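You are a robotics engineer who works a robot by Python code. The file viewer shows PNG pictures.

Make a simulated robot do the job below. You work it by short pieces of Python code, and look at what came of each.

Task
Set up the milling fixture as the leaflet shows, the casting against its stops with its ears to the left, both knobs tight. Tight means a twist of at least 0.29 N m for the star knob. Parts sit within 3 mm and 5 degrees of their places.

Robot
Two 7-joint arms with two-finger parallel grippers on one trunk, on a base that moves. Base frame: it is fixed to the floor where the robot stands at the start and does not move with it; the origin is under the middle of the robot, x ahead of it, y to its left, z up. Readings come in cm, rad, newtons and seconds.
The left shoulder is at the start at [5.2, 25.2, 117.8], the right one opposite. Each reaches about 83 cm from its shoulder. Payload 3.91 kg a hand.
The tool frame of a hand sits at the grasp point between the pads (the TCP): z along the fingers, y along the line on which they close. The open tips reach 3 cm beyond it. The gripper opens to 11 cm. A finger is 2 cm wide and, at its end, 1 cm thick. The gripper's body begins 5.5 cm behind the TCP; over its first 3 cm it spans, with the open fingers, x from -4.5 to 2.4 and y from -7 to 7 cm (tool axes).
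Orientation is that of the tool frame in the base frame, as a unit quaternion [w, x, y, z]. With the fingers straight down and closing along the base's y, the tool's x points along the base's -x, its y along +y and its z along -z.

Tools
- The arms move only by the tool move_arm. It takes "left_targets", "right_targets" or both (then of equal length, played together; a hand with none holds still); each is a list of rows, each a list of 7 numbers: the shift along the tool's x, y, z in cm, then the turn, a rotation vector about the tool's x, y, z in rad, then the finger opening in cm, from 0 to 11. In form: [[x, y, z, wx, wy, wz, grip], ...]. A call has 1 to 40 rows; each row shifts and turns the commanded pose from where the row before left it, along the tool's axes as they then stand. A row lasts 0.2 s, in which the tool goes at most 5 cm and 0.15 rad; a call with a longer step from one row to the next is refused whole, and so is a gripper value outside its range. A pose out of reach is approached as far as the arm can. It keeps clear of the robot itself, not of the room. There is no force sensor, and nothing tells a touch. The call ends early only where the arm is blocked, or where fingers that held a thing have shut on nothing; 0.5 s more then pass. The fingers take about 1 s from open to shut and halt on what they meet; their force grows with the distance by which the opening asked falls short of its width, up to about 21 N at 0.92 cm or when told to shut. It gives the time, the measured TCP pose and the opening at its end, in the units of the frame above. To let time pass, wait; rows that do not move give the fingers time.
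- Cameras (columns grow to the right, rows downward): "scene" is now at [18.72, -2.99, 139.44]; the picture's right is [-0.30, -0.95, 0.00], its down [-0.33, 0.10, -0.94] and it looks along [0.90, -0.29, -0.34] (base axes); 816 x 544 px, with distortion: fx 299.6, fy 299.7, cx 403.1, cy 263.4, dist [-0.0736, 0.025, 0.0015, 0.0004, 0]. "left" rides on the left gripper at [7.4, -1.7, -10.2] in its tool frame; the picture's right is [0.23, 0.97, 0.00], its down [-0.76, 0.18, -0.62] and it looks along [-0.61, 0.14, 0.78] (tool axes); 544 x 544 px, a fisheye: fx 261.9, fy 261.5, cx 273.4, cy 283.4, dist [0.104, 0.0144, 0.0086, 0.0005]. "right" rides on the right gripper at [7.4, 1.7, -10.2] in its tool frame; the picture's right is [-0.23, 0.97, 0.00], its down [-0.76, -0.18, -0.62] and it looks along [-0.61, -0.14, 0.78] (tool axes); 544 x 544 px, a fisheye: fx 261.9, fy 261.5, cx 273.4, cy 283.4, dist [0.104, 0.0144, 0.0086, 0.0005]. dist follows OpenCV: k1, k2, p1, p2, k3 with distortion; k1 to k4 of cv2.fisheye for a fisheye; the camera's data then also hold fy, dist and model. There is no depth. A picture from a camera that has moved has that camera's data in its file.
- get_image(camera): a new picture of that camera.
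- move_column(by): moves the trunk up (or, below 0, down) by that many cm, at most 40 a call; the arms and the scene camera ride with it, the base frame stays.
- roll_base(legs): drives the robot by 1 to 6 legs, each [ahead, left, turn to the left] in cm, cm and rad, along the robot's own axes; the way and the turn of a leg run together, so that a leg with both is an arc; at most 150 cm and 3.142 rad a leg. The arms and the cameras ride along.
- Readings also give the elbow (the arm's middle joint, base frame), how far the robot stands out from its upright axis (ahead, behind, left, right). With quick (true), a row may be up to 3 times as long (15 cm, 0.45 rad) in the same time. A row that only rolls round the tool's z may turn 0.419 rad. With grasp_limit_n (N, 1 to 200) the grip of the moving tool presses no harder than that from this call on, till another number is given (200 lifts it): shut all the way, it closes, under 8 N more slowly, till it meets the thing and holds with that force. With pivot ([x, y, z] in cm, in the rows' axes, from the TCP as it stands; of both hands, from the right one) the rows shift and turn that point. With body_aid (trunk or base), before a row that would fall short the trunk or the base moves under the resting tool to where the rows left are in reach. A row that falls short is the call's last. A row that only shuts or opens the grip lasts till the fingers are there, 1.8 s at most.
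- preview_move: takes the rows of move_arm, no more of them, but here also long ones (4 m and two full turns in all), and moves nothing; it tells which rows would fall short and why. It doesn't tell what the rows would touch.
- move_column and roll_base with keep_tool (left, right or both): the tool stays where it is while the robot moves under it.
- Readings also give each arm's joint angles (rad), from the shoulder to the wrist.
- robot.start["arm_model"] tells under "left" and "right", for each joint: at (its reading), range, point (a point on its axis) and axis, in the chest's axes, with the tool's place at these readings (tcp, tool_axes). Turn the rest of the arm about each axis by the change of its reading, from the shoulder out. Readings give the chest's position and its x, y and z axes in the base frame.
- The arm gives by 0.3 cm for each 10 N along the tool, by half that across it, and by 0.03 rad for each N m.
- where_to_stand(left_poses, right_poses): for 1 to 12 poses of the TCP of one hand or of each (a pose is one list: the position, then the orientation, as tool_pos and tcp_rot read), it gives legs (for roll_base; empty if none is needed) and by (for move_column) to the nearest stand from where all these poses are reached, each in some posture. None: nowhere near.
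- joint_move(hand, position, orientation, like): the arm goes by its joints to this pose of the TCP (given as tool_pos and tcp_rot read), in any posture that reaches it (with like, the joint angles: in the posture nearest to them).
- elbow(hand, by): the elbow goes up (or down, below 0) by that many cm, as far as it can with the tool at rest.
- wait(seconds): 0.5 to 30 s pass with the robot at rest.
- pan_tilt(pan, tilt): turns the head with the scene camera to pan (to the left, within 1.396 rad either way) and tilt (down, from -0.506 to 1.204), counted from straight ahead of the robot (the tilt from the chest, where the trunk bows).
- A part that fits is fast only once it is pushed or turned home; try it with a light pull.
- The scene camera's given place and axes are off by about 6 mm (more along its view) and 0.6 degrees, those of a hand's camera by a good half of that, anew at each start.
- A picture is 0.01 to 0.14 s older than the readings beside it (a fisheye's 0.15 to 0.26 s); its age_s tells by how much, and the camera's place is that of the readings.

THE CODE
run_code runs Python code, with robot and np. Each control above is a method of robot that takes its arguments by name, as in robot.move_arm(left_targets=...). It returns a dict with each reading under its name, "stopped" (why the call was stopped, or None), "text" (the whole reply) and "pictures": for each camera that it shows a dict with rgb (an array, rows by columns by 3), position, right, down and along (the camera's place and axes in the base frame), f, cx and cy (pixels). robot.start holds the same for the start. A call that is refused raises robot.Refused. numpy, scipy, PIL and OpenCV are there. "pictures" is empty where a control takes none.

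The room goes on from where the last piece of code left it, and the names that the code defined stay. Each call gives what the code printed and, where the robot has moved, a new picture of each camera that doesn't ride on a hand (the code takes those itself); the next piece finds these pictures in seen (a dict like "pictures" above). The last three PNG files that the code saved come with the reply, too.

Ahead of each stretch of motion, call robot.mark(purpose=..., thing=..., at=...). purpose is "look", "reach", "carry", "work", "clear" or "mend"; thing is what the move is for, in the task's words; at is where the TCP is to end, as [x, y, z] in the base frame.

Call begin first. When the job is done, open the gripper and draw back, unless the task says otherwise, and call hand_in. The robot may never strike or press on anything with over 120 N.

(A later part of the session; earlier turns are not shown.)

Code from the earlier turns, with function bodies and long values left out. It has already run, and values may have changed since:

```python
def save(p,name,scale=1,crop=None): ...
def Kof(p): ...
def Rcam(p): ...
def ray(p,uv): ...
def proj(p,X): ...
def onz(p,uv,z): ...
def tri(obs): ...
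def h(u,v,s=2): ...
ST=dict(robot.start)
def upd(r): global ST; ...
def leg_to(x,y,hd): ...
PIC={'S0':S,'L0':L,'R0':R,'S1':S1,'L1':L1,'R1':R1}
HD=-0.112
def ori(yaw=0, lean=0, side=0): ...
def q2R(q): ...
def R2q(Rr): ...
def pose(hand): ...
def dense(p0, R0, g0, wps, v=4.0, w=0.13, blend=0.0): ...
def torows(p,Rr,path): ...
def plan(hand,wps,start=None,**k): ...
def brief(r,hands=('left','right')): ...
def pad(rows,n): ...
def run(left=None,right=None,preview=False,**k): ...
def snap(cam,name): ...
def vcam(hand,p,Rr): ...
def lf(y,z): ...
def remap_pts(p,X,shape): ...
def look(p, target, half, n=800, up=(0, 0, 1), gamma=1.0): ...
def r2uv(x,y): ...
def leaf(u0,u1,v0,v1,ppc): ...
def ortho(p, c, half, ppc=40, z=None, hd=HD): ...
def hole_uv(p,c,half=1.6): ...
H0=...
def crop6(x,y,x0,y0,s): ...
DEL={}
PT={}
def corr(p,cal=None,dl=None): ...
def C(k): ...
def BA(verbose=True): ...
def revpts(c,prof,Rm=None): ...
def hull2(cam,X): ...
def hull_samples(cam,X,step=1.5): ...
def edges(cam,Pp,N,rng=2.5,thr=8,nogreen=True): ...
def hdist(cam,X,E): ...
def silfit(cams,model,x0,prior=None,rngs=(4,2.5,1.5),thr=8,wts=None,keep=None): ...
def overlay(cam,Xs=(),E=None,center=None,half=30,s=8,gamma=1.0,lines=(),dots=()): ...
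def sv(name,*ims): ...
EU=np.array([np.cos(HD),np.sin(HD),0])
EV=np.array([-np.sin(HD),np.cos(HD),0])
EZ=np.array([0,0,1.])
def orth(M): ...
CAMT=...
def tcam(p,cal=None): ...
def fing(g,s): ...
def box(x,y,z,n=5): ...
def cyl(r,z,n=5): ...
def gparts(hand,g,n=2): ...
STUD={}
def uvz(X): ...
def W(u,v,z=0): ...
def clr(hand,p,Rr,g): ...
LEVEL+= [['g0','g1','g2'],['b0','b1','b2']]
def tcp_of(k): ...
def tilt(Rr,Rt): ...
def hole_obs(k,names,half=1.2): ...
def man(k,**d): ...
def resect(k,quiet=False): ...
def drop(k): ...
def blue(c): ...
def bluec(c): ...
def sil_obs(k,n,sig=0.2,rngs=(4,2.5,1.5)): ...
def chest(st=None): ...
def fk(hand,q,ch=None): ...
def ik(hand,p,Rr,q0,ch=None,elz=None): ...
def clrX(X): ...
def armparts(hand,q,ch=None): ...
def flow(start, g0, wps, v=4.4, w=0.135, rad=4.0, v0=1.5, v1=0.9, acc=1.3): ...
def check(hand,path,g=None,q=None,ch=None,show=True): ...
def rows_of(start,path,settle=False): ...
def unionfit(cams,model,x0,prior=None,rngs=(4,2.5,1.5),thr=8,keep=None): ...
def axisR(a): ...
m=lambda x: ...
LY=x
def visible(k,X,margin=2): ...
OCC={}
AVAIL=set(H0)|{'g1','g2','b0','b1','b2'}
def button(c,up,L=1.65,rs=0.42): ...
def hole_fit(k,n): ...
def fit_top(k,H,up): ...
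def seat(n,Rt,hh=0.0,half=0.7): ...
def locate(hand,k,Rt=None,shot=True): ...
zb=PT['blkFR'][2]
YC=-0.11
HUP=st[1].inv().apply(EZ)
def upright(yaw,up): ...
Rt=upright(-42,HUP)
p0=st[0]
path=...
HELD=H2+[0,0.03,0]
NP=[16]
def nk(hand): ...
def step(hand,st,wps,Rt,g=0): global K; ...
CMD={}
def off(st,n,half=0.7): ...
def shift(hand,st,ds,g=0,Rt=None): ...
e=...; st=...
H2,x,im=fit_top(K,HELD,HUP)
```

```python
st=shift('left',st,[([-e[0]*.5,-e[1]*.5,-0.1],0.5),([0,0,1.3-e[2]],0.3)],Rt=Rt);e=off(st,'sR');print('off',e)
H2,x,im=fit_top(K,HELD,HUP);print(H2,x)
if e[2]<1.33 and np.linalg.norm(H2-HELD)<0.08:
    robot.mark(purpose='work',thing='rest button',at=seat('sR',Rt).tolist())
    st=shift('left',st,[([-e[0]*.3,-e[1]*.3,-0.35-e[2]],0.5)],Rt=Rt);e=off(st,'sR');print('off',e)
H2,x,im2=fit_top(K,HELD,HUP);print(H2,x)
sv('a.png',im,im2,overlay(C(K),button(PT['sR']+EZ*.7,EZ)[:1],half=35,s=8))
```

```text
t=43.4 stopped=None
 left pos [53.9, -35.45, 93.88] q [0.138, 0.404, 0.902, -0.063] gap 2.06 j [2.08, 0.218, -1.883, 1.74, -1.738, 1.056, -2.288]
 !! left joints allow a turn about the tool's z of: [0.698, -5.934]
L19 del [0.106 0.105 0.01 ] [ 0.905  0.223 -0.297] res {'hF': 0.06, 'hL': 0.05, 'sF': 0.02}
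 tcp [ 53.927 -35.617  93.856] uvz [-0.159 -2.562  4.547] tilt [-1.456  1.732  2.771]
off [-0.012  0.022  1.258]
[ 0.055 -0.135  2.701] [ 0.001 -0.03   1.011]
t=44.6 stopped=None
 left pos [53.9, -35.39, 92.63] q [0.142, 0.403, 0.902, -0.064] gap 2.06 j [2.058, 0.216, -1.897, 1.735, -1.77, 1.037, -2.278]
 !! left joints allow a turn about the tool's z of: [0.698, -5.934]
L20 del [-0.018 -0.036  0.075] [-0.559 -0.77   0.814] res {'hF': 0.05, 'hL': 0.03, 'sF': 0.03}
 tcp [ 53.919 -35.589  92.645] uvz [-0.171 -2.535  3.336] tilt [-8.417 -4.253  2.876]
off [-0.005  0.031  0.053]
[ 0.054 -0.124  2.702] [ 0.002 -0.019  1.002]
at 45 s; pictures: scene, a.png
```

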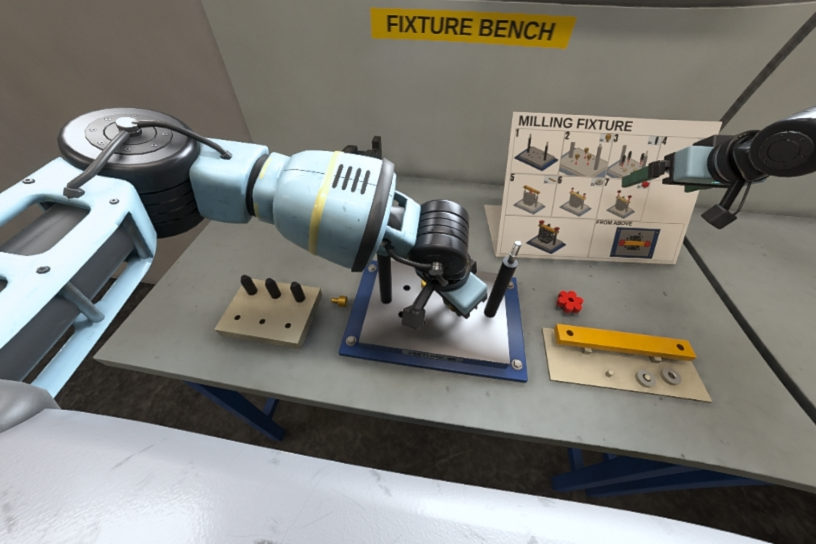

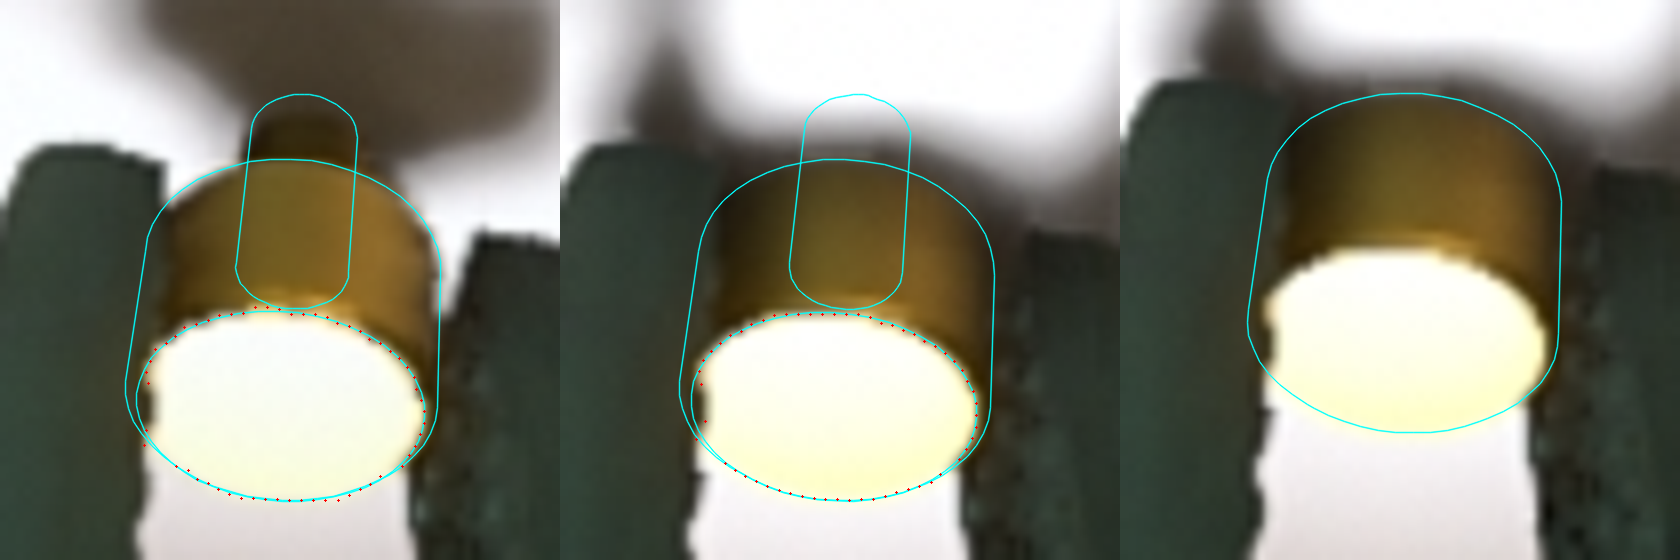

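```python
st=shift('left',st,[([0,0,0.6],0.3)],Rt=Rt);e=off(st,'sR');print('off',e)
H2,x,im2=fit_top(K,HELD,HUP);print(H2,x)
```

```text
t=45.5 stopped=None
 left pos [53.92, -35.39, 92.68] q [0.139, 0.404, 0.902, -0.064] gap 2.06 j [2.059, 0.216, -1.895, 1.733, -1.761, 1.044, -2.283]
 !! left joints allow a turn about the tool's z of: [0.698, -5.934]
L21 del [ 0.017  0.013 -0.018] [-0.237 -0.656  0.6  ] res {'hF': 0.05, 'hL': 0.03, 'sF': 0.04}
 tcp [ 53.944 -35.594  92.647] uvz [-0.145 -2.537  3.339] tilt [-2.397  0.055  1.733]
off [0.008 0.041 0.05 ]
[ 0.048 -0.123  2.704] [ 0.008 -0.018  1.003]
at 46 s; pictures: scene
```

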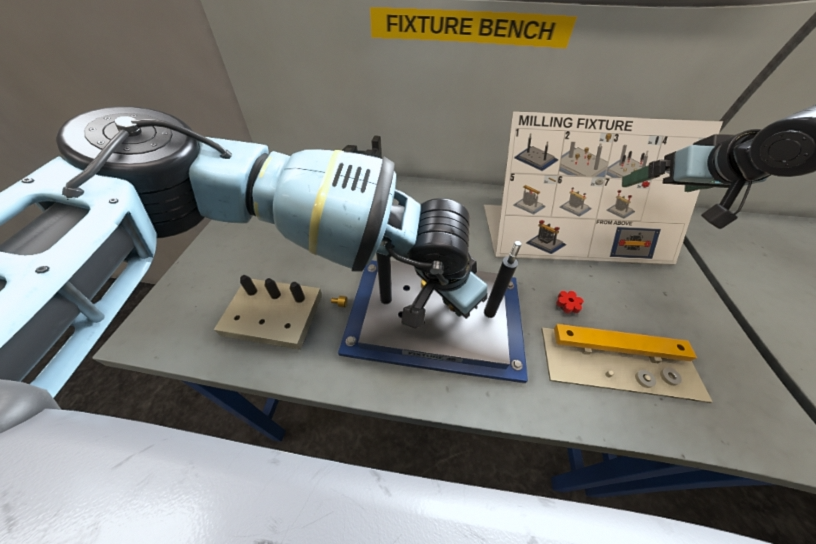

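```python
st=shift('left',st,[([0,0,0.25],0.3)],Rt=Rt);e=off(st,'sR');print('off',e)
H2,x,im2=fit_top(K,HELD,HUP);print(H2,x)
```

```text
t=46.2 stopped=None
 left pos [53.97, -35.49, 92.95] q [0.139, 0.404, 0.902, -0.064] gap 2.06 j [2.063, 0.216, -1.892, 1.735, -1.758, 1.045, -2.285]
 !! left joints allow a turn about the tool's z of: [0.698, -5.934]
L22 del [-0.013  0.058  0.024] [ 0.329 -0.445  1.079] res {'hF': 0.02, 'hL': 0.03, 'sF': 0.01}
 tcp [ 53.953 -35.587  92.918] uvz [-0.137 -2.53   3.609] tilt [-2.437  0.348  1.958]
off [0.017 0.048 0.321]
[ 0.051 -0.124  2.703] [ 0.005 -0.019  1.005]
at 46 s; pictures: scene
```

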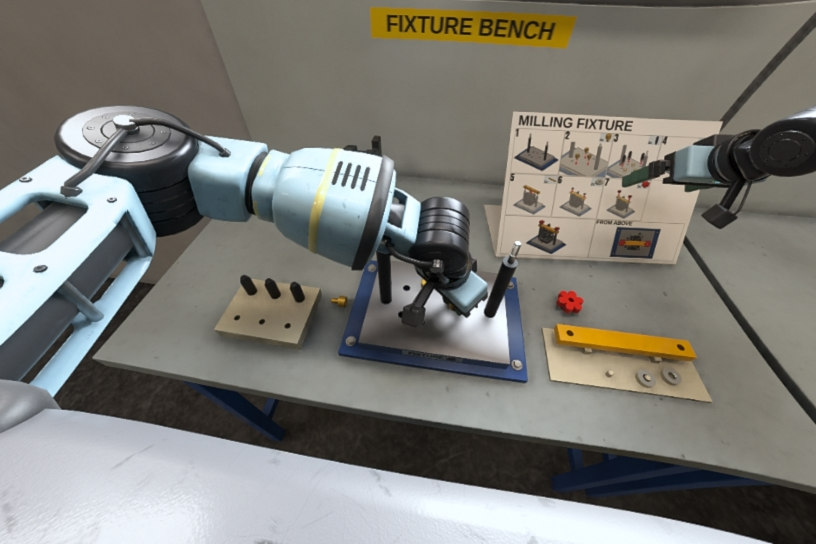

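```python
path=dense(st[0],st[1],0,[(st[0]-EZ*0.42,st[1],0,0.5)])
run(left=rows_of(st,path)+[[0,0,0,0,0,0,0],[0,0,0,0,0,0,3.4]]);cmd=(st[0]-EZ*0.32,st[1])
AVAIL.discard('sR');OCC['left']=[]
PT['k2']=np.r_[PT['g2'][:2],zb];LEVEL[1].append('k2');AVAIL.add('k2')
BA(False);zb=PT['blkFR'][2];ZP=PT['sF'][2];ZT=PT['tabL'][2];print(zb,ZP,ZT)
for nme,ks in (('studL',['S0','S1','S2','L1','R0','R1','L10','L15']),('studR',['S0','S2','L0','L1','R0','S10'])):
    m=lambda x:revpts([x[0],x[1],ZP],[(x[2],0),(x[2],x[3])])
    x,Es,e=silfit([C(k) for k in ks[:6]],m,STUD[nme]+[0.15,0,0,0]);print(nme,x,e);STUD[nme]=x
PC=np.r_[(STUD['studL'][:2]+STUD['studR'][:2])/2,ZP]
for n in H0: print(n,uvz(PT[n]))
ZT=ZP-3.0
m=lambda x:button([x[0],x[1],ZT+1.1],[np.cos(x[2]),np.sin(x[2]),0],1.65,0.45)
ks=['L7','L10','L13']
LYx,Es,e=unionfit([bluec(C(k)) for k in ks],m,LY[:3]+[0.1,0.1,0]);print(LYx,e,uvz([*LYx[:2],ZT+1.1]),np.degrees(LYx[2]-HD))
sv('a.png',*[overlay(C(k),m(LYx),E,half=28,s=8) for k,E in zip(ks,Es)])
PINS={n:PT[n].copy() for n in ['b0','b1','b2']}
def clrX(X,low=True):
    best=99
    cyls=[(s[0],s[1],r0,zt) for s in STUD.values() for r0,zt in((1.0,ZP+14),(0.45,107.3))]+[(p[0],p[1],1.0,p[2]+2.3) for p in PINS.values()]
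    for x,y,r0,zt in cyls:
        a=np.hypot(X[:,0]-x,X[:,1]-y)-r0;b=X[:,2]-zt;best=min(best,np.where((a<0)&(b<0),np.maximum(a,b),np.hypot(np.maximum(a,0),np.maximum(b,0))).min())
    return best
def floorclr(hand,p,Rr,g):
    X=uvz(Rr.apply(np.vstack(gparts(hand,g,7)[:6]))+p);z=np.full(len(X),-3.0)
    for (u0,u1,v0,v1,t) in BOXES: z=np.where((X[:,0]>u0-.7)&(X[:,0]<u1+.7)&(X[:,1]>v0-.7)&(X[:,1]<v1+.7),np.maximum(z,t),z)
    return (X[:,2]-z).min()
BOXES=[(-10.8,10.8,-16,16,-2.4),(-9.3,9.5,-12.5,12.5,0),(-10.7,1.4,23,39,-1)]
LC=np.r_[LYx[:2],ZT+1.1];yawL=np.degrees(LYx[2]-HD)+180
Rp=ori(yawL,-12);tg=LC-Rp.apply([0,YC,2.35])
path=flow(cmd,3.4,[(cmd[0]+EZ*4-EU*.5,Rt),(W(-9,0,9),ori(-30,12)),(W(-12.5,13,11),ori(30,0)),(W(-4,19.5,10.5),Rp,3.8),(tg+EZ*3.0,Rp,3.8)],v=4)
q=check('left',path+[(tg,Rp,3.8)]);print(floorclr('left',tg,Rp,3.8))
run(left=rows_of(cmd,path),preview=True)
```

```text
t=47.2 stopped=None
 left pos [53.95, -35.53, 92.69] q [0.139, 0.404, 0.902, -0.063] gap 3.35 j [2.056, 0.216, -1.897, 1.733, -1.766, 1.04, -2.283]
 !! left joints allow a turn about the tool's z of: [0.698, -5.934]
scene [ 0.126 -0.017 -0.572] [ 4.183  6.508 -0.64 ] sd [0.111 0.131 0.094] [1.99  1.528 1.495]
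left [-0.337  0.141 -0.213] [-5.134  8.129 -0.97 ] sd [0.099 0.104 0.09 ] [1.545 1.166 1.117]
right [ 0.341 -0.101  0.361] [ 5.888 -2.871 -3.562] sd [0.126 0.144 0.098] [2.545 2.067 1.71 ]
cost 319.84870484888125 dof 462
88.32227529121647 89.31343054231702 86.34333928477734
studL [ 55.611 -23.64    1.029  13.921] 0.19698880071126723
studR [ 53.477 -42.499   1.032  13.95 ] 0.11755159450271435
hB [ 7.055 -1.814  0.001]
sR [ 0.224 -3.191 -0.003]
sF [-3.759  2.412  0.   ]
hF [-2.759  6.121  0.006]
sB [4.225 2.393 0.002]
hL [ 3.234  6.114 -0.003]
[ 56.096 -15.116  -1.607] 0.457551275194362 [-0.464 18.014 -1.9  ] -85.6749052189794
n 24 hand [2.1 2.6 4.7 5.1 5.4 6.2 5.9 6.3 6.6 6.3 6.2 5.8 4.9 4.7 4.7 4.2 4.1 5.  3.9 3.4 1.6 0.8 0.9 0.3] 
 arm [ 3.5  5.6  7.9  9.6 10.7 11.6 12.3 12.2 12.3 12.4 12.3 12.2 12.1 12.  12.  12.3 12.8 13.3 13.7 13.3 11.1  9.7  9.2  8.5] 
 ikerr 0.00 q [ 2.058  0.749 -1.993  1.854 -1.506  1.018 -0.447] elbow [ 43.046  15.036 119.252]
5.8428560570804535
23 rows: every row is in reach
at 47 s; pictures: scene, a.png
```

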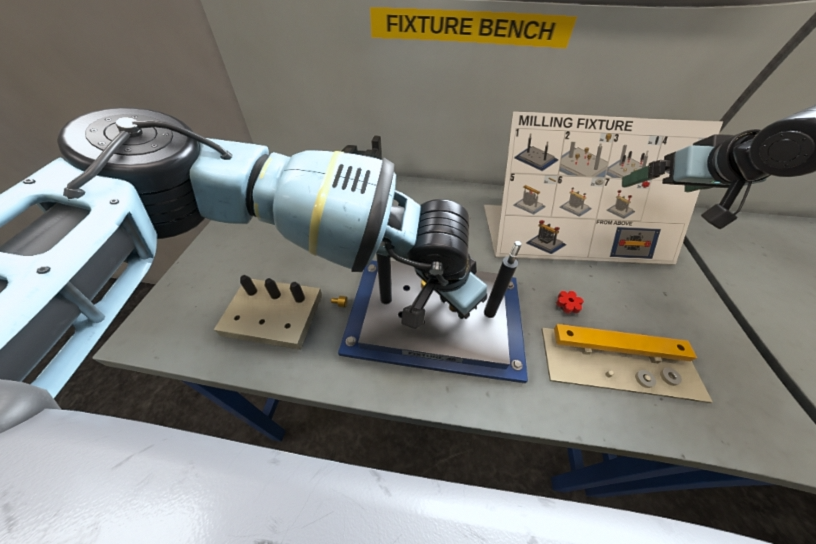

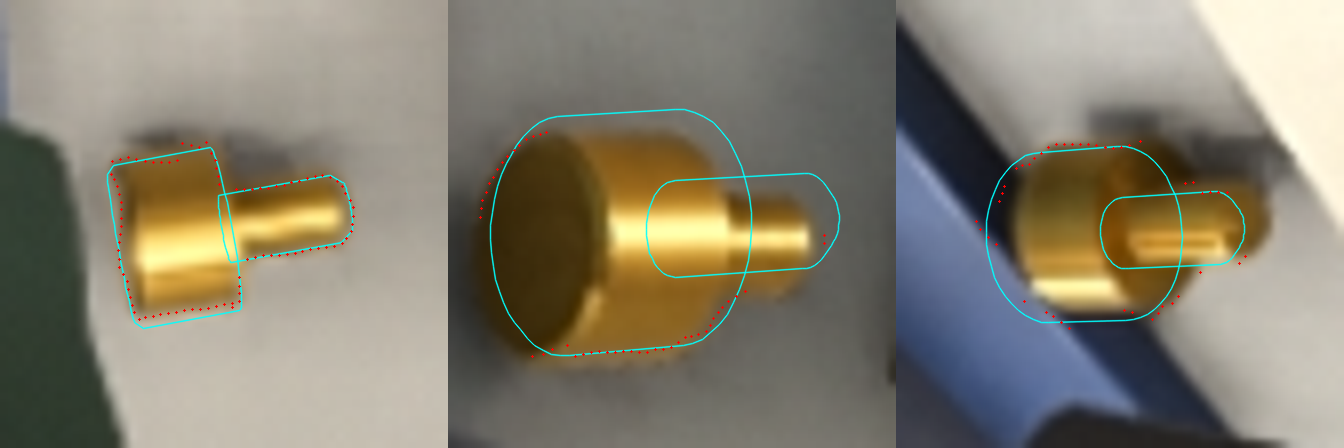

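```python
m=lambda x:button([x[0],x[1],x[3]],[np.cos(x[2]),np.sin(x[2]),x[4]],1.65,0.45)
LYx,Es,e=unionfit([bluec(C(k)) for k in ks],m,[56.25,-15.1,-1.65,ZT+0.75,0]);print(LYx,e,uvz([*LYx[:2],LYx[3]]),np.degrees(LYx[2]-HD))
sv('a.png',*[overlay(C(k),m(LYx),E,half=28,s=8) for k,E in zip(ks,Es)])
LC=np.r_[LYx[:2],LYx[3]];yawL=np.degrees(LYx[2]-HD)+180
for ln in (-10,-12,-14,-16,-18,-20):
    Rp=ori(yawL,ln);tg=LC-Rp.apply([0,YC,2.45])
    print(ln,[round(clrX(Rp.apply(X)+tg),1) for X in gparts('left',3.8,13)[:6]])
# real size of the camera housing and the motor
snap('scene','S22');DEL['S22']=DEL['S10'];s22=(cmd[0],cmd[1]);s5=tcp_of('L5');s10=tcp_of('L10')
ims=[]
for k,s in (('S22',s22),('S5',s5),('S10',s10),('S2',tcp_of('L2'))):
    ims.append(overlay(C(k),[s[1].apply(X)+s[0] for X in gparts('left',3)[1:3]],half=60,s=4,gamma=.7))
sv('b.png',*ims)
```

```text
[ 56.33  -15.057  -1.636  87.038  -0.013] 0.2397045839188081 [-0.239 18.099 -2.276] -87.29532741760407
-10 [np.float64(3.6), np.float64(1.7), np.float64(0.0), np.float64(6.4), np.float64(6.2), np.float64(2.0)]
-12 [np.float64(3.3), np.float64(1.3), np.float64(0.4), np.float64(6.1), np.float64(6.8), np.float64(2.5)]
-14 [np.float64(3.0), np.float64(1.0), np.float64(0.9), np.float64(5.8), np.float64(7.4), np.float64(3.0)]
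-16 [np.float64(2.7), np.float64(0.7), np.float64(1.4), np.float64(5.5), np.float64(8.0), np.float64(3.5)]
-18 [np.float64(2.4), np.float64(0.4), np.float64(1.9), np.float64(5.3), np.float64(8.6), np.float64(4.1)]
-20 [np.float64(2.1), np.float64(0.1), np.float64(2.5), np.float64(5.0), np.float64(9.1), np.float64(4.6)]
at 47 s; pictures: a.png, b.png
```

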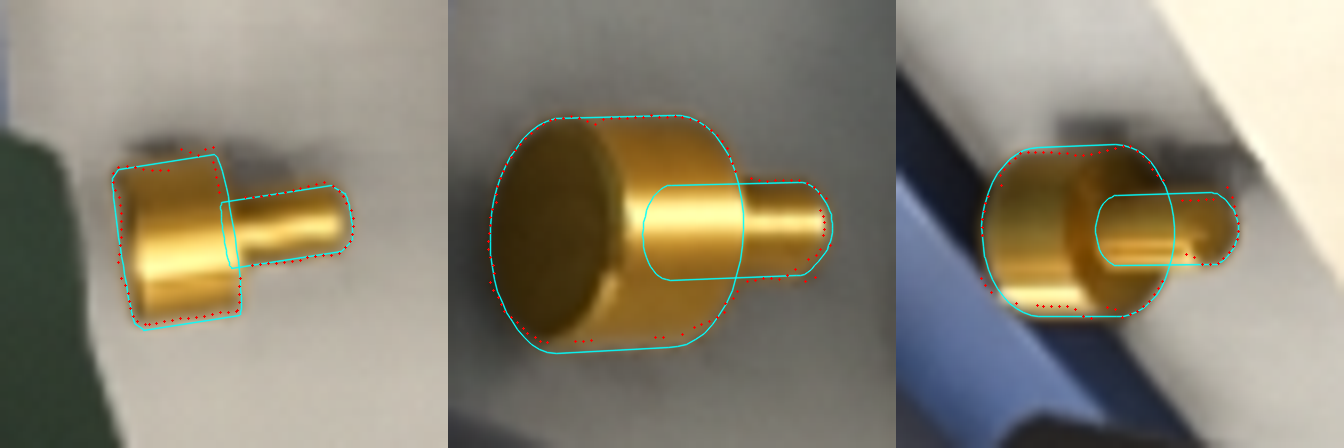

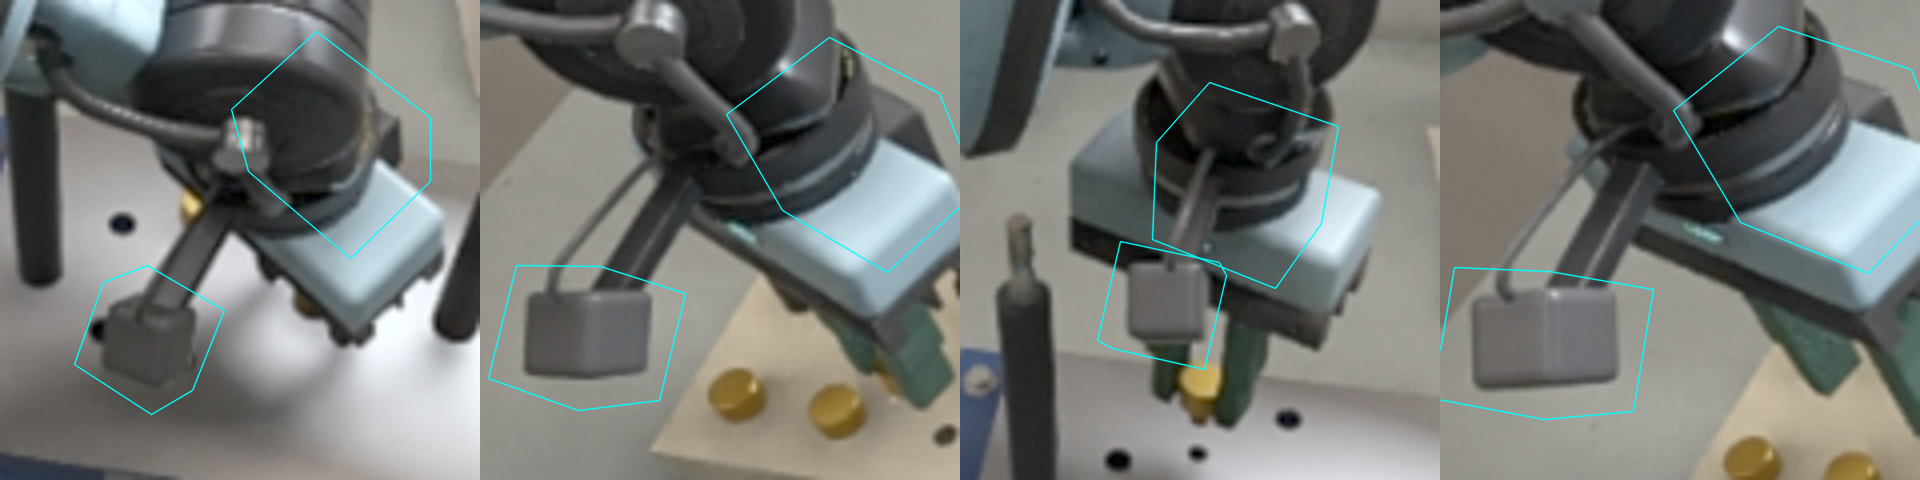

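```python
ZT=LYx[3]-1.1
def gparts(hand,g,n=2):
    t,M=CAMT[hand]
    return [box((-2.4,2.4),(-6,6),(-10.3,-5.5),n),box((-4.5,0),(-2.8,2.8),(-10.5,-5.5),n),
      box((-1.25,1.25),(-1.25,1.25),(-2.45,0.05),n)@M.T+t,cyl(3.3,(-15,-10.3),n),cyl(4.8,(-22,-15),n),box((3,8),(min(0,t[1])-.5,max(0,t[1])+.7),(-13,-10.7),n),
      box((-1,1),(g/2,g/2+1.1),(0.9,3),n),box((-1,1),(-g/2-1.1,-g/2),(0.9,3),n),box((-1,1),(g/2,g/2+1.6),(-7.5,0.9),n),box((-1,1),(-g/2-1.6,-g/2),(-7.5,0.9),n)]
def floorclr(hand,p,Rr,g):
    X=uvz(Rr.apply(np.vstack(gparts(hand,g,7)[:6]))+p);z=np.full(len(X),ZT-ZP)
    for (u0,u1,v0,v1,t) in BOXES: z=np.where((X[:,0]>u0-.7)&(X[:,0]<u1+.7)&(X[:,1]>v0-.7)&(X[:,1]<v1+.7),np.maximum(z,t),z)
    return (X[:,2]-z).min()
Rp=ori(yawL,-13);tg=LC-Rp.apply([0,YC,2.4])
path=flow(cmd,3.4,[(cmd[0]+EZ*4-EU*.5,Rt),(W(-9,0,9),ori(-30,12)),(W(-12.5,13,10.5),ori(30,0)),(W(-4,20.3,9.5),Rp,3.8),(tg+EZ*3.0+EV*0.3,Rp,3.8)],v=4)
q=check('left',path+[(tg,Rp,3.8)])
robot.mark(purpose='mend',thing='rest button',at=tg.tolist())
run(left=rows_of(cmd,path,True))
K=nk('left');st=locate('left',K,Rp);print(tg)
save(PIC[K],'l.png',2)
x,Es,e=unionfit([bluec(C(K))],m,LYx,prior=[0,0,0,100,100]);print(x,e,np.degrees(x[2]-HD))
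sv('a.png',overlay(C(K),m(x),Es[0],half=40,s=8))
```

```text
n 24 hand [2.1 2.6 4.7 5.  5.3 6.1 5.8 6.2 6.5 6.2 6.  5.8 4.9 4.6 4.7 4.4 4.4 5.2 4.5 4.1 2.5 2.  2.  1.1] 
 arm [ 3.5  5.5  7.8  9.6 10.6 11.4 12.1 12.1 12.  12.1 12.  11.9 11.7 11.6 11.7 12.  12.6 13.3 13.8 13.6 11.5 10.1  9.7  8.8] 
 ikerr 0.00 q [ 2.041  0.756 -1.984  1.838 -1.493  1.009 -0.503] elbow [ 42.946  15.222 118.826]
t=52.3 stopped=None
 left pos [56.21, -14.16, 92.53] q [-0.079, -0.678, 0.727, -0.076] gap 3.67 j [2.096, 0.778, -1.955, 1.866, -1.45, 1.072, -0.51]
 !! left joints allow a turn about the tool's z of: [2.443, -3.491]
 tcp [ 56.345 -14.185  92.502] uvz [-0.321 18.967  3.189] tilt [ 4.926 -4.195 -4.565]
[ 56.255 -14.511  89.376]
[ 56.576 -15.135  -1.659  87.037  -0.013] 0.2518416097024101 -88.60956926907664
at 52 s; pictures: scene, l.png, a.png
```

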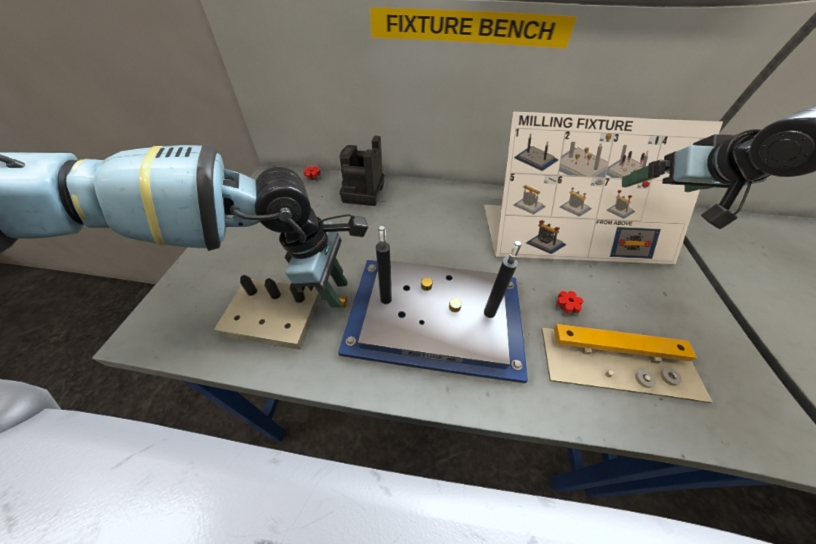

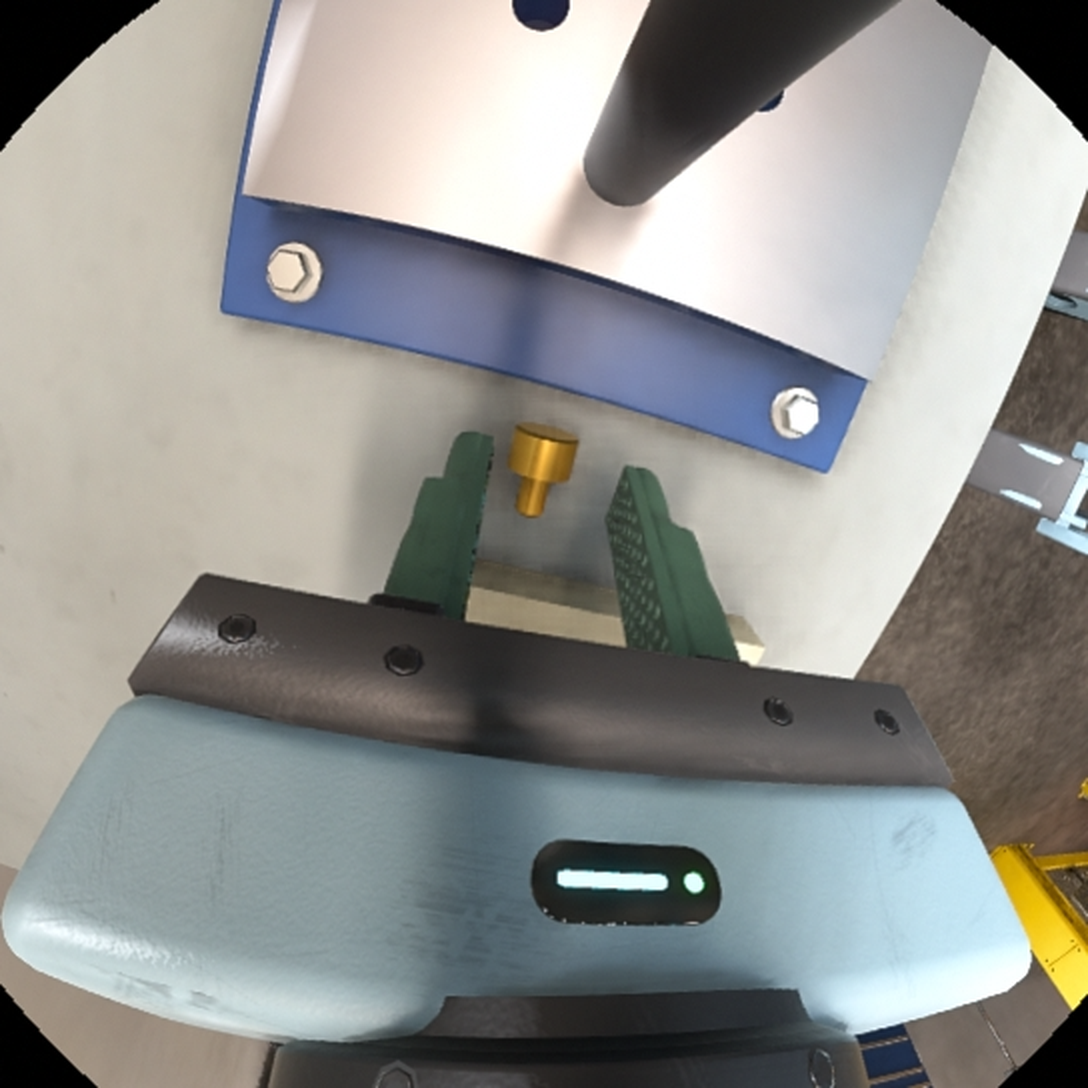

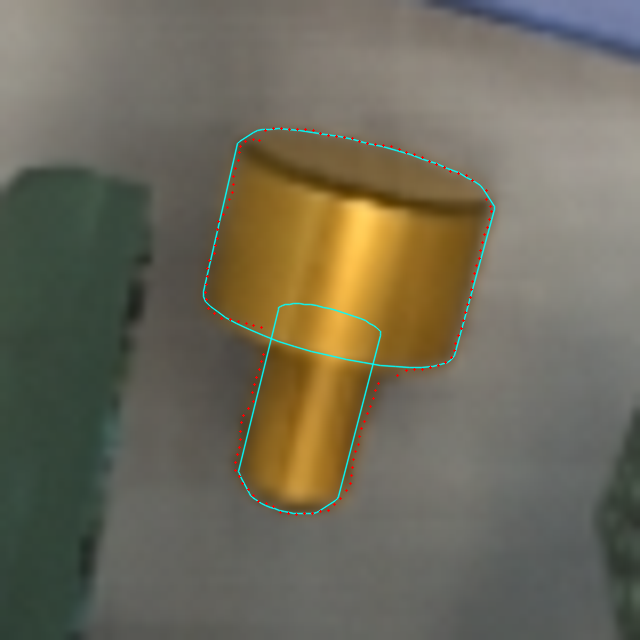

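```python
LC=np.r_[x[:2],x[3]];Rp=ori(91.7,-13);tg=LC-Rp.apply([0,YC,2.42])
path=dense(st[0],st[1],3.7,[(tg,Rp,3.7,1.1)])
run(left=rows_of(st,path)+[[0,0,0,0,0,0,3.7],[0,0,0,0,0,0,0]])
K=nk('left');snap('left',K);st=tcp_of(K);print(st[0],tg)
x,Es,e=unionfit([bluec(C(K))],m,x,prior=[0,0,0,100,100]);print(x,e,np.degrees(x[2]-HD))
sv('a.png',overlay(C(K),m(x),Es[0],half=40,s=8))
HELD=st[1].inv().apply(np.r_[x[:2],x[3]]-st[0]);print(HELD)
PV=W(9.5,32,0);PV[2]=LC[2]
d=PV-np.r_[x[:2],x[3]]
path=flow(st,0,[(st[0]+EZ*2.2,st[1]),(st[0]+EZ*2.5+EU*8.5+EV*.8,st[1]),(st[0]+d+EZ*2,st[1]),(st[0]+d+EZ*0.0,st[1])],v=3,v0=1,v1=0.5,acc=0.9,rad=3)
q=check('left',path,2.1)
for ln in (0,15,30,45):
    Rr=ori(91.7,ln);p=PV-Rr.apply([0,YC,2.65]);q=check('left',[(p,Rr,2.9)],q=q);print(floorclr('left',p,Rr,2.9))
```

```text
t=53.8 stopped=None
 left pos [56.5, -14.52, 89.47] q [-0.085, -0.675, 0.729, -0.077] gap 2.06 j [2.03, 0.752, -1.963, 1.824, -1.485, 1.025, -0.527]
 !! left joints allow a turn about the tool's z of: [2.443, -3.491]
[ 56.651 -14.638  89.399] [ 56.511 -14.583  89.395]
[ 56.695 -15.14   -1.66   87.037  -0.012] 0.14155002140324768 -88.67860108348232
[-0.056 -0.087  2.412]
n 11 hand [1.3 2.4 3.8 4.8 5.1 5.2 5.1 5.5 5.  4.4 4.2] 
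 arm [ 8.8  9.1  9.8 10.9 13.3 13.8 13.7 13.7 13.7 12.8 12.4] 
 ikerr 0.00 q [ 1.956  0.812 -1.881  1.317 -1.275  1.159 -1.123] elbow [ 41.98   16.668 116.893]
n 1 hand [4.7] 
 arm [13.] 
 ikerr 0.00 q [ 2.028  0.728 -1.974  1.363 -1.442  1.231 -0.943] elbow [ 43.464  14.409 118.552]
9.249794049053321
n 1 hand [4.7] 
 arm [13.1] 
 ikerr 0.00 q [ 2.069  0.6   -2.072  1.367 -1.58   1.344 -0.778] elbow [ 45.323  10.713 119.633]
8.350923825063177
n 1 hand [4.3] 
 arm [9.5] 
 ikerr 0.00 q [ 2.072  0.452 -2.164  1.322 -1.672  1.475 -0.664] elbow [ 46.92    6.208 119.706]
6.957901089896495
n 1 hand [4.3] 
 arm [6.4] 
 ikerr 0.00 q [ 2.037  0.299 -2.255  1.229 -1.735  1.614 -0.599] elbow [ 47.927   1.331 118.517]
2.648809999442656
at 54 s; pictures: scene, a.png
```

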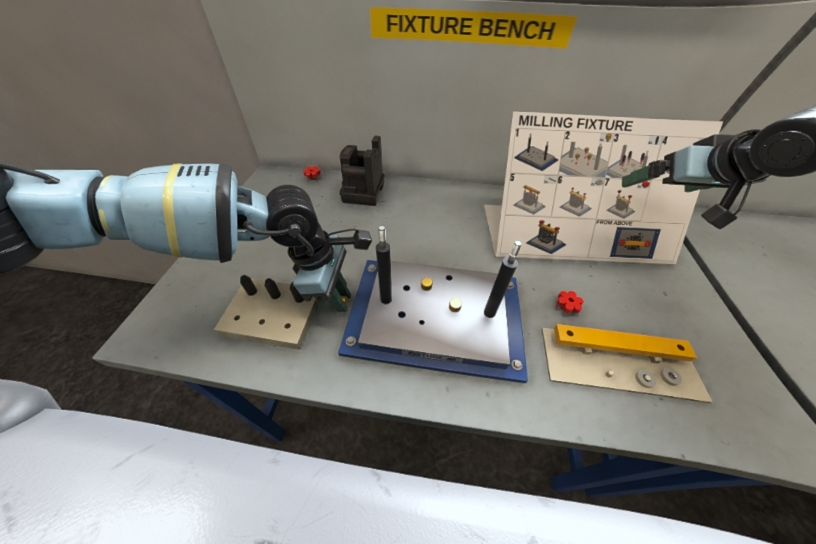

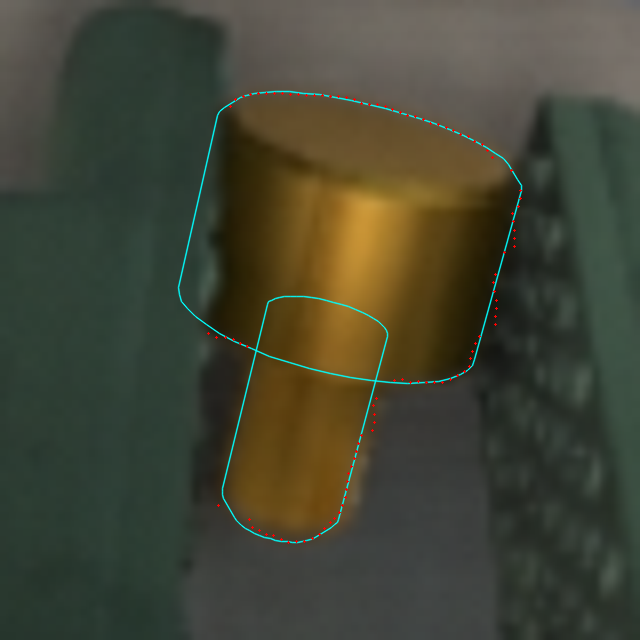

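```python
robot.mark(purpose='mend',thing='rest button',at=(st[0]+d).tolist())
r=run(left=rows_of(st,path)+[[0,0,0,0,0,0,0],[0,0,0,0,0,0,3.1]])
if not r['stopped']:
    cmd=path[-1][:2]
    path=[]
    for s_ in np.linspace(0,1,9)[1:]:
        Rr=ori(91.7,-13+58*s_);hh=HELD+(np.array([0,YC,2.72])-HELD)*min(1,s_*2)
        path.append((PV-Rr.apply(hh)+EZ*0.12*min(1,s_*2),Rr,3.1))
    run(left=rows_of(cmd,path,True))
    K=nk('left');st=locate('left',K,Rr)
    save(PIC[K],'l.png',2)
    KS=nk('scene');snap('scene',KS);hole_obs(KS,['sF','hF','hL','hB']);resect(KS)
    x,Es,e=unionfit([bluec(C(K)),bluec(C(KS))],m,[PV[0],PV[1],-1.655,PV[2],0],prior=[0,0,0,10,100]);print(x,e,np.degrees(x[2]-HD))
    print(st[1].inv().apply(np.r_[x[:2],x[3]]-st[0]))
    sv('a.png',overlay(C(K),m(x),Es[0],half=40,s=7),overlay(C(KS),m(x),Es[1],half=20,s=14))
```

```text
t=56.7 stopped=None
 left pos [67.37, -1.79, 89.57] q [-0.086, -0.675, 0.729, -0.077] gap 3.07 j [1.963, 0.81, -1.892, 1.325, -1.271, 1.157, -1.117]
 !! left joints allow a turn about the tool's z of: [1.92, -4.363]
t=59.0 stopped=None
 left pos [67.08, -4.1, 89.06] q [0.28, -0.626, 0.68, 0.26] gap 3.07 j [2.025, 0.312, -2.22, 1.237, -1.759, 1.639, -0.6]
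 !! left joints allow a turn about the tool's z of: [2.269, -3.665]
L25 del [-0.083 -0.107  0.034] [0.163 0.287 1.192] res {'b0': 0.02}
 tcp [66.97  -4.23  89.081] uvz [ 9.125 30.047 -0.232] tilt [-1.937  2.118  1.068]
sF 0.882 True; hF 1.286 True; hL 1.269 True; hB 1.209 False; 
S26 del [ 0.022 -0.009 -0.001] [-0.372 -0.285 -0.328] res {'sF': 0.08, 'hF': 0.06, 'hL': 0.1}
[67.338 -2.305 -1.639 86.961 -0.001] 0.14845759010609072 -87.5163092074076
[ 0.115 -0.215  2.876]
at 59 s; pictures: scene, l.png, a.png
```

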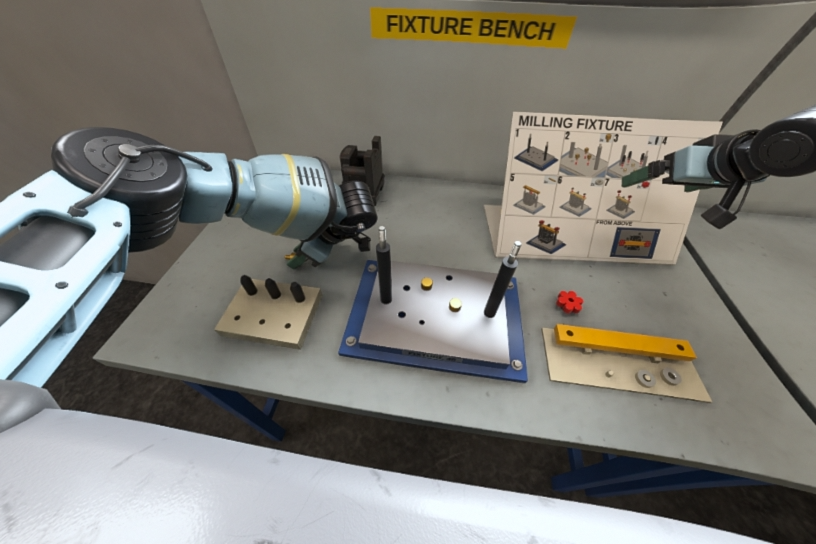

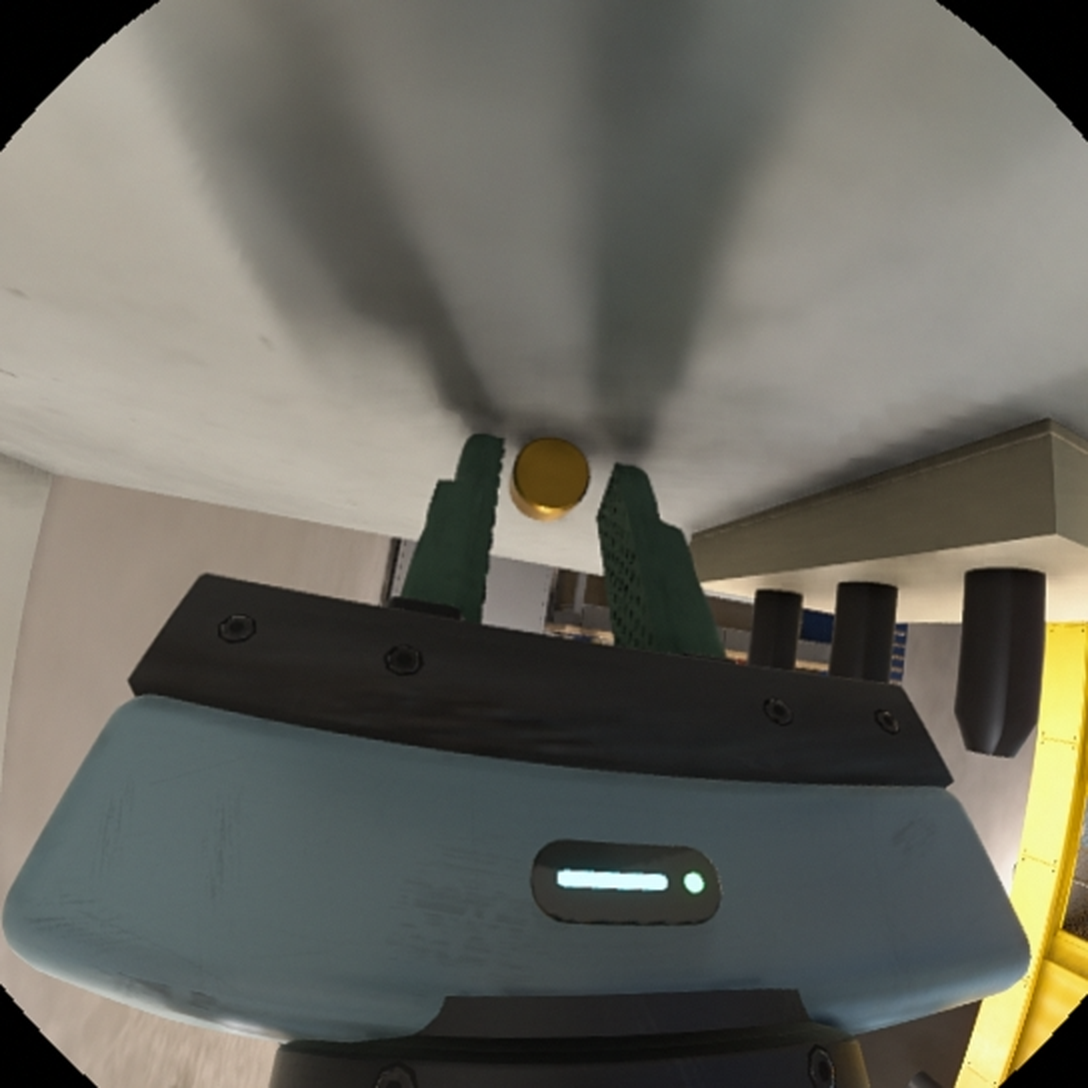

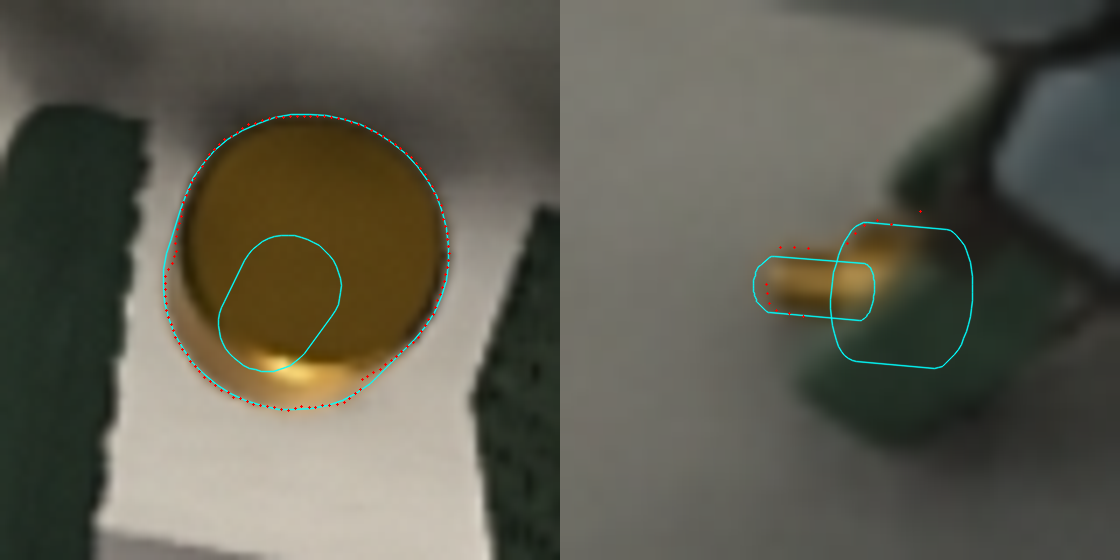

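```python
dv=-EZ*0.15+EV*0.12+st[1].apply([0,-0.1,0])
path=[(st[0]+dv,st[1],3.1)]
run(left=rows_of(st,path)+[[0,0,0,0,0,0,3.1],[0,0,0,0,0,0,0]])
K=nk('left');st=locate('left',K,Rr)
x,Es,e=unionfit([bluec(C(K))],m,x,prior=[0,10,10,10,100]);print(x,e,np.degrees(x[2]-HD))
HELD=st[1].inv().apply(np.r_[x[:2],x[3]]-st[0])
ax=np.cross(st[1].apply([0,1,0]),EZ);ax*=np.sign(ax@-EV);HUP=st[1].inv().apply(ax/np.linalg.norm(ax));print(HELD,HUP)
sv('a.png',overlay(tcam(PIC[K]),button(HELD,HUP),Es[0],half=40,s=7))
OCC['left']=button(HELD,HUP)
for y in (135,145,155,165):
    Rt=upright(y,HUP);print(y,clr('left',seat('sF',Rt,0.4),Rt,3.4),floorclr('left',seat('sF',Rt,0.4),Rt,3.4))
Rt=upright(155,HUP)
path=flow(st,0,[(st[0]+EZ*4,st[1]),(W(2,29,12),ori(105,5)),(W(-10,15,11),ori(140,-38)),(seat('sF',Rt,5)-EU*3+EV*1.5,Rt),(seat('sF',Rt,2.9),Rt)],v=3.5,v0=1)
q=check('left',path+[(seat('sF',Rt,0.4),Rt,2.1)],2.1)
run(left=rows_of(st,path),preview=True)
```

```text
t=60.2 stopped=None
 left pos [67.03, -4.24, 88.98] q [0.28, -0.626, 0.68, 0.26] gap 2.07 j [2.023, 0.314, -2.22, 1.239, -1.759, 1.635, -0.6]
 !! left joints allow a turn about the tool's z of: [2.269, -3.665]
L27 del [-0.029 -0.035  0.031] [0.173 0.243 0.442] res {'b0': 0.01}
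 tcp [67.066 -4.236 88.954] uvz [ 9.221 30.052 -0.36 ] tilt [-2.325  3.216 -0.795]
[67.288 -2.416 -1.681 87.001 -0.003] 0.19363657943218726 -89.87307324669544
[ 0.078 -0.076  2.677] [ 0.709  0.    -0.705]
135 1.5189638610371783 3.6215810389807075
145 2.7788935200430283 3.6215810389807075
155 3.892076432867655 4.684977163001264
165 4.170834181236854 5.110335612609461
n 21 hand [4.1 4.5 5.6 5.  4.2 4.2 4.6 5.  5.1 5.  5.1 6.  7.7 7.5 6.4 5.  4.7 5.1 4.7 4.  4. ] 
 arm [ 6.3  6.4  7.2  8.8 11.2 13.6 15.5 16.8 17.3 17.5 18.  18.2 18.3 18.7 17.4 16.5 16.7 13.4 11.6 11.   9.8] 
 ikerr 1.02 q [ 2.228  0.249 -2.277  2.259 -2.695  1.113  2.055] elbow [ 47.378  -0.017 124.821]
20 rows: left hand would fall short: row 15 (row 15: joint 4 at its end (1 is at the shoulder); short by 1.0 cm and 0.052 rad; another posture of the arm reaches the last pose; with body_aid the robot looks for a place from which the rows are in reach)
at 60 s; pictures: scene, a.png
```

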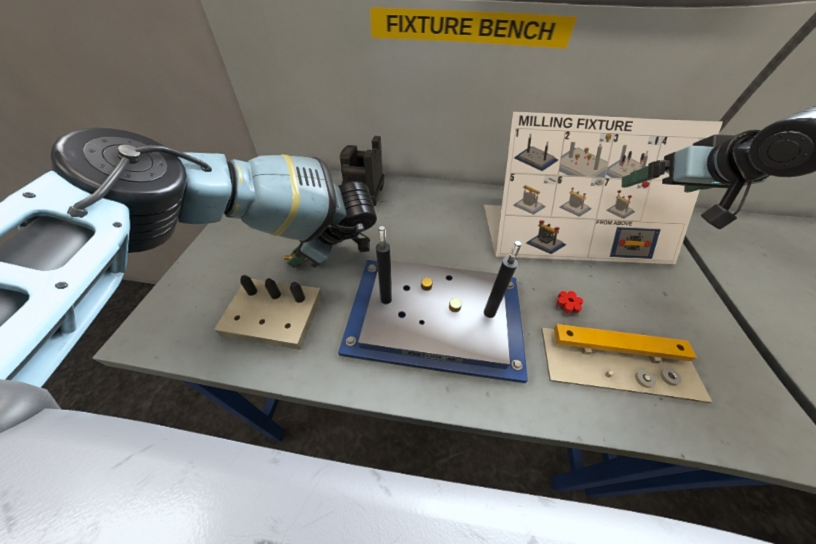

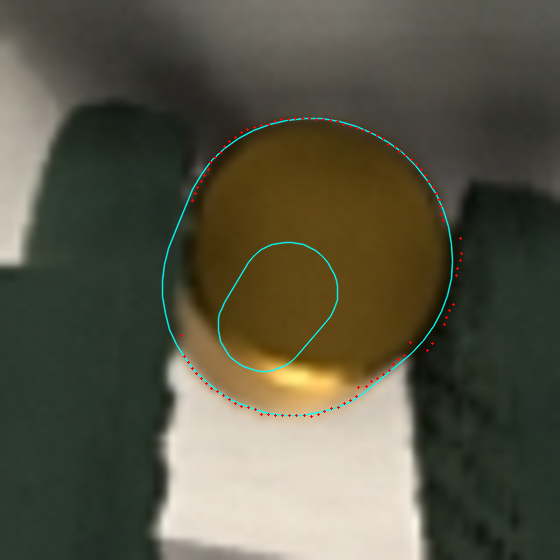

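```python
Rt=upright(148,HUP)
path=flow(st,0,[(st[0]+EZ*4,st[1]),(W(2,28,12),ori(100,8)),(W(-9.5,15,11),ori(125,-24)),(seat('sF',Rt,5)-EU*3+EV*0.5,ori(146,-42)),(seat('sF',Rt,2.9),Rt)],v=3.5,v0=1)
q=check('left',path+[(seat('sF',Rt,0.4),Rt,2.1)],2.1)
r=run(left=rows_of(st,path),preview=True)
if 'every row' in r['text']:
    robot.mark(purpose='carry',thing='rest button',at=seat('sF',Rt).tolist())
    run(left=rows_of(st,path,True))
    K=nk('left');st=locate('left',K,Rt)
    save(PIC[K],'l.png',2)
    H2,x,im=fit_top(K,HELD,HUP);print(H2,x)
    KS=nk('scene');snap('scene',KS);DEL[KS]=DEL['S26']
    sv('a.png',im,overlay(C(KS),button(st[0]+st[1].apply(H2),st[1].apply(HUP)),half=20,s=14,dots=[PT['sF']]))
    print(off(st,'sF'))
```

```text
n 19 hand [4.1 4.5 5.7 4.8 4.2 4.3 4.7 5.2 5.1 5.8 6.8 6.9 5.7 4.8 4.9 5.1 3.8 3.2 3.2] 
 arm [ 6.3  6.4  7.   8.5 11.  13.1 14.8 15.5 15.7 16.  15.9 15.8 15.4 14.7 14.3 13.4 12.3 12.  11.8] 
 ikerr 0.00 q [ 1.763  0.541 -1.82   2.264 -2.717  1.206  1.423] elbow [ 45.462   8.901 111.41 ]
18 rows: every row is in reach
t=64.3 stopped=None
 left pos [49.52, -29.06, 94.63] q [0.125, 0.872, -0.303, 0.364] gap 2.03 j [1.847, 0.539, -1.817, 2.299, -2.646, 1.22, 1.445]
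 !! left joints allow a turn about the tool's z of: [5.411, -2.443]
L28 del [-0.203 -0.009 -0.067] [-0.228  2.172 -0.246] res {'hB': 0.05, 'hF': 0.06, 'hL': 0.1}
 tcp [ 49.302 -29.272  94.538] uvz [-5.634  3.188  5.224] tilt [-0.378 -2.982  0.169]
[ 0.102 -0.103  2.701] [-0.034 -0.027  1.047]
[-0.193 -0.174  2.697]
at 64 s; pictures: scene, l.png, a.png
```

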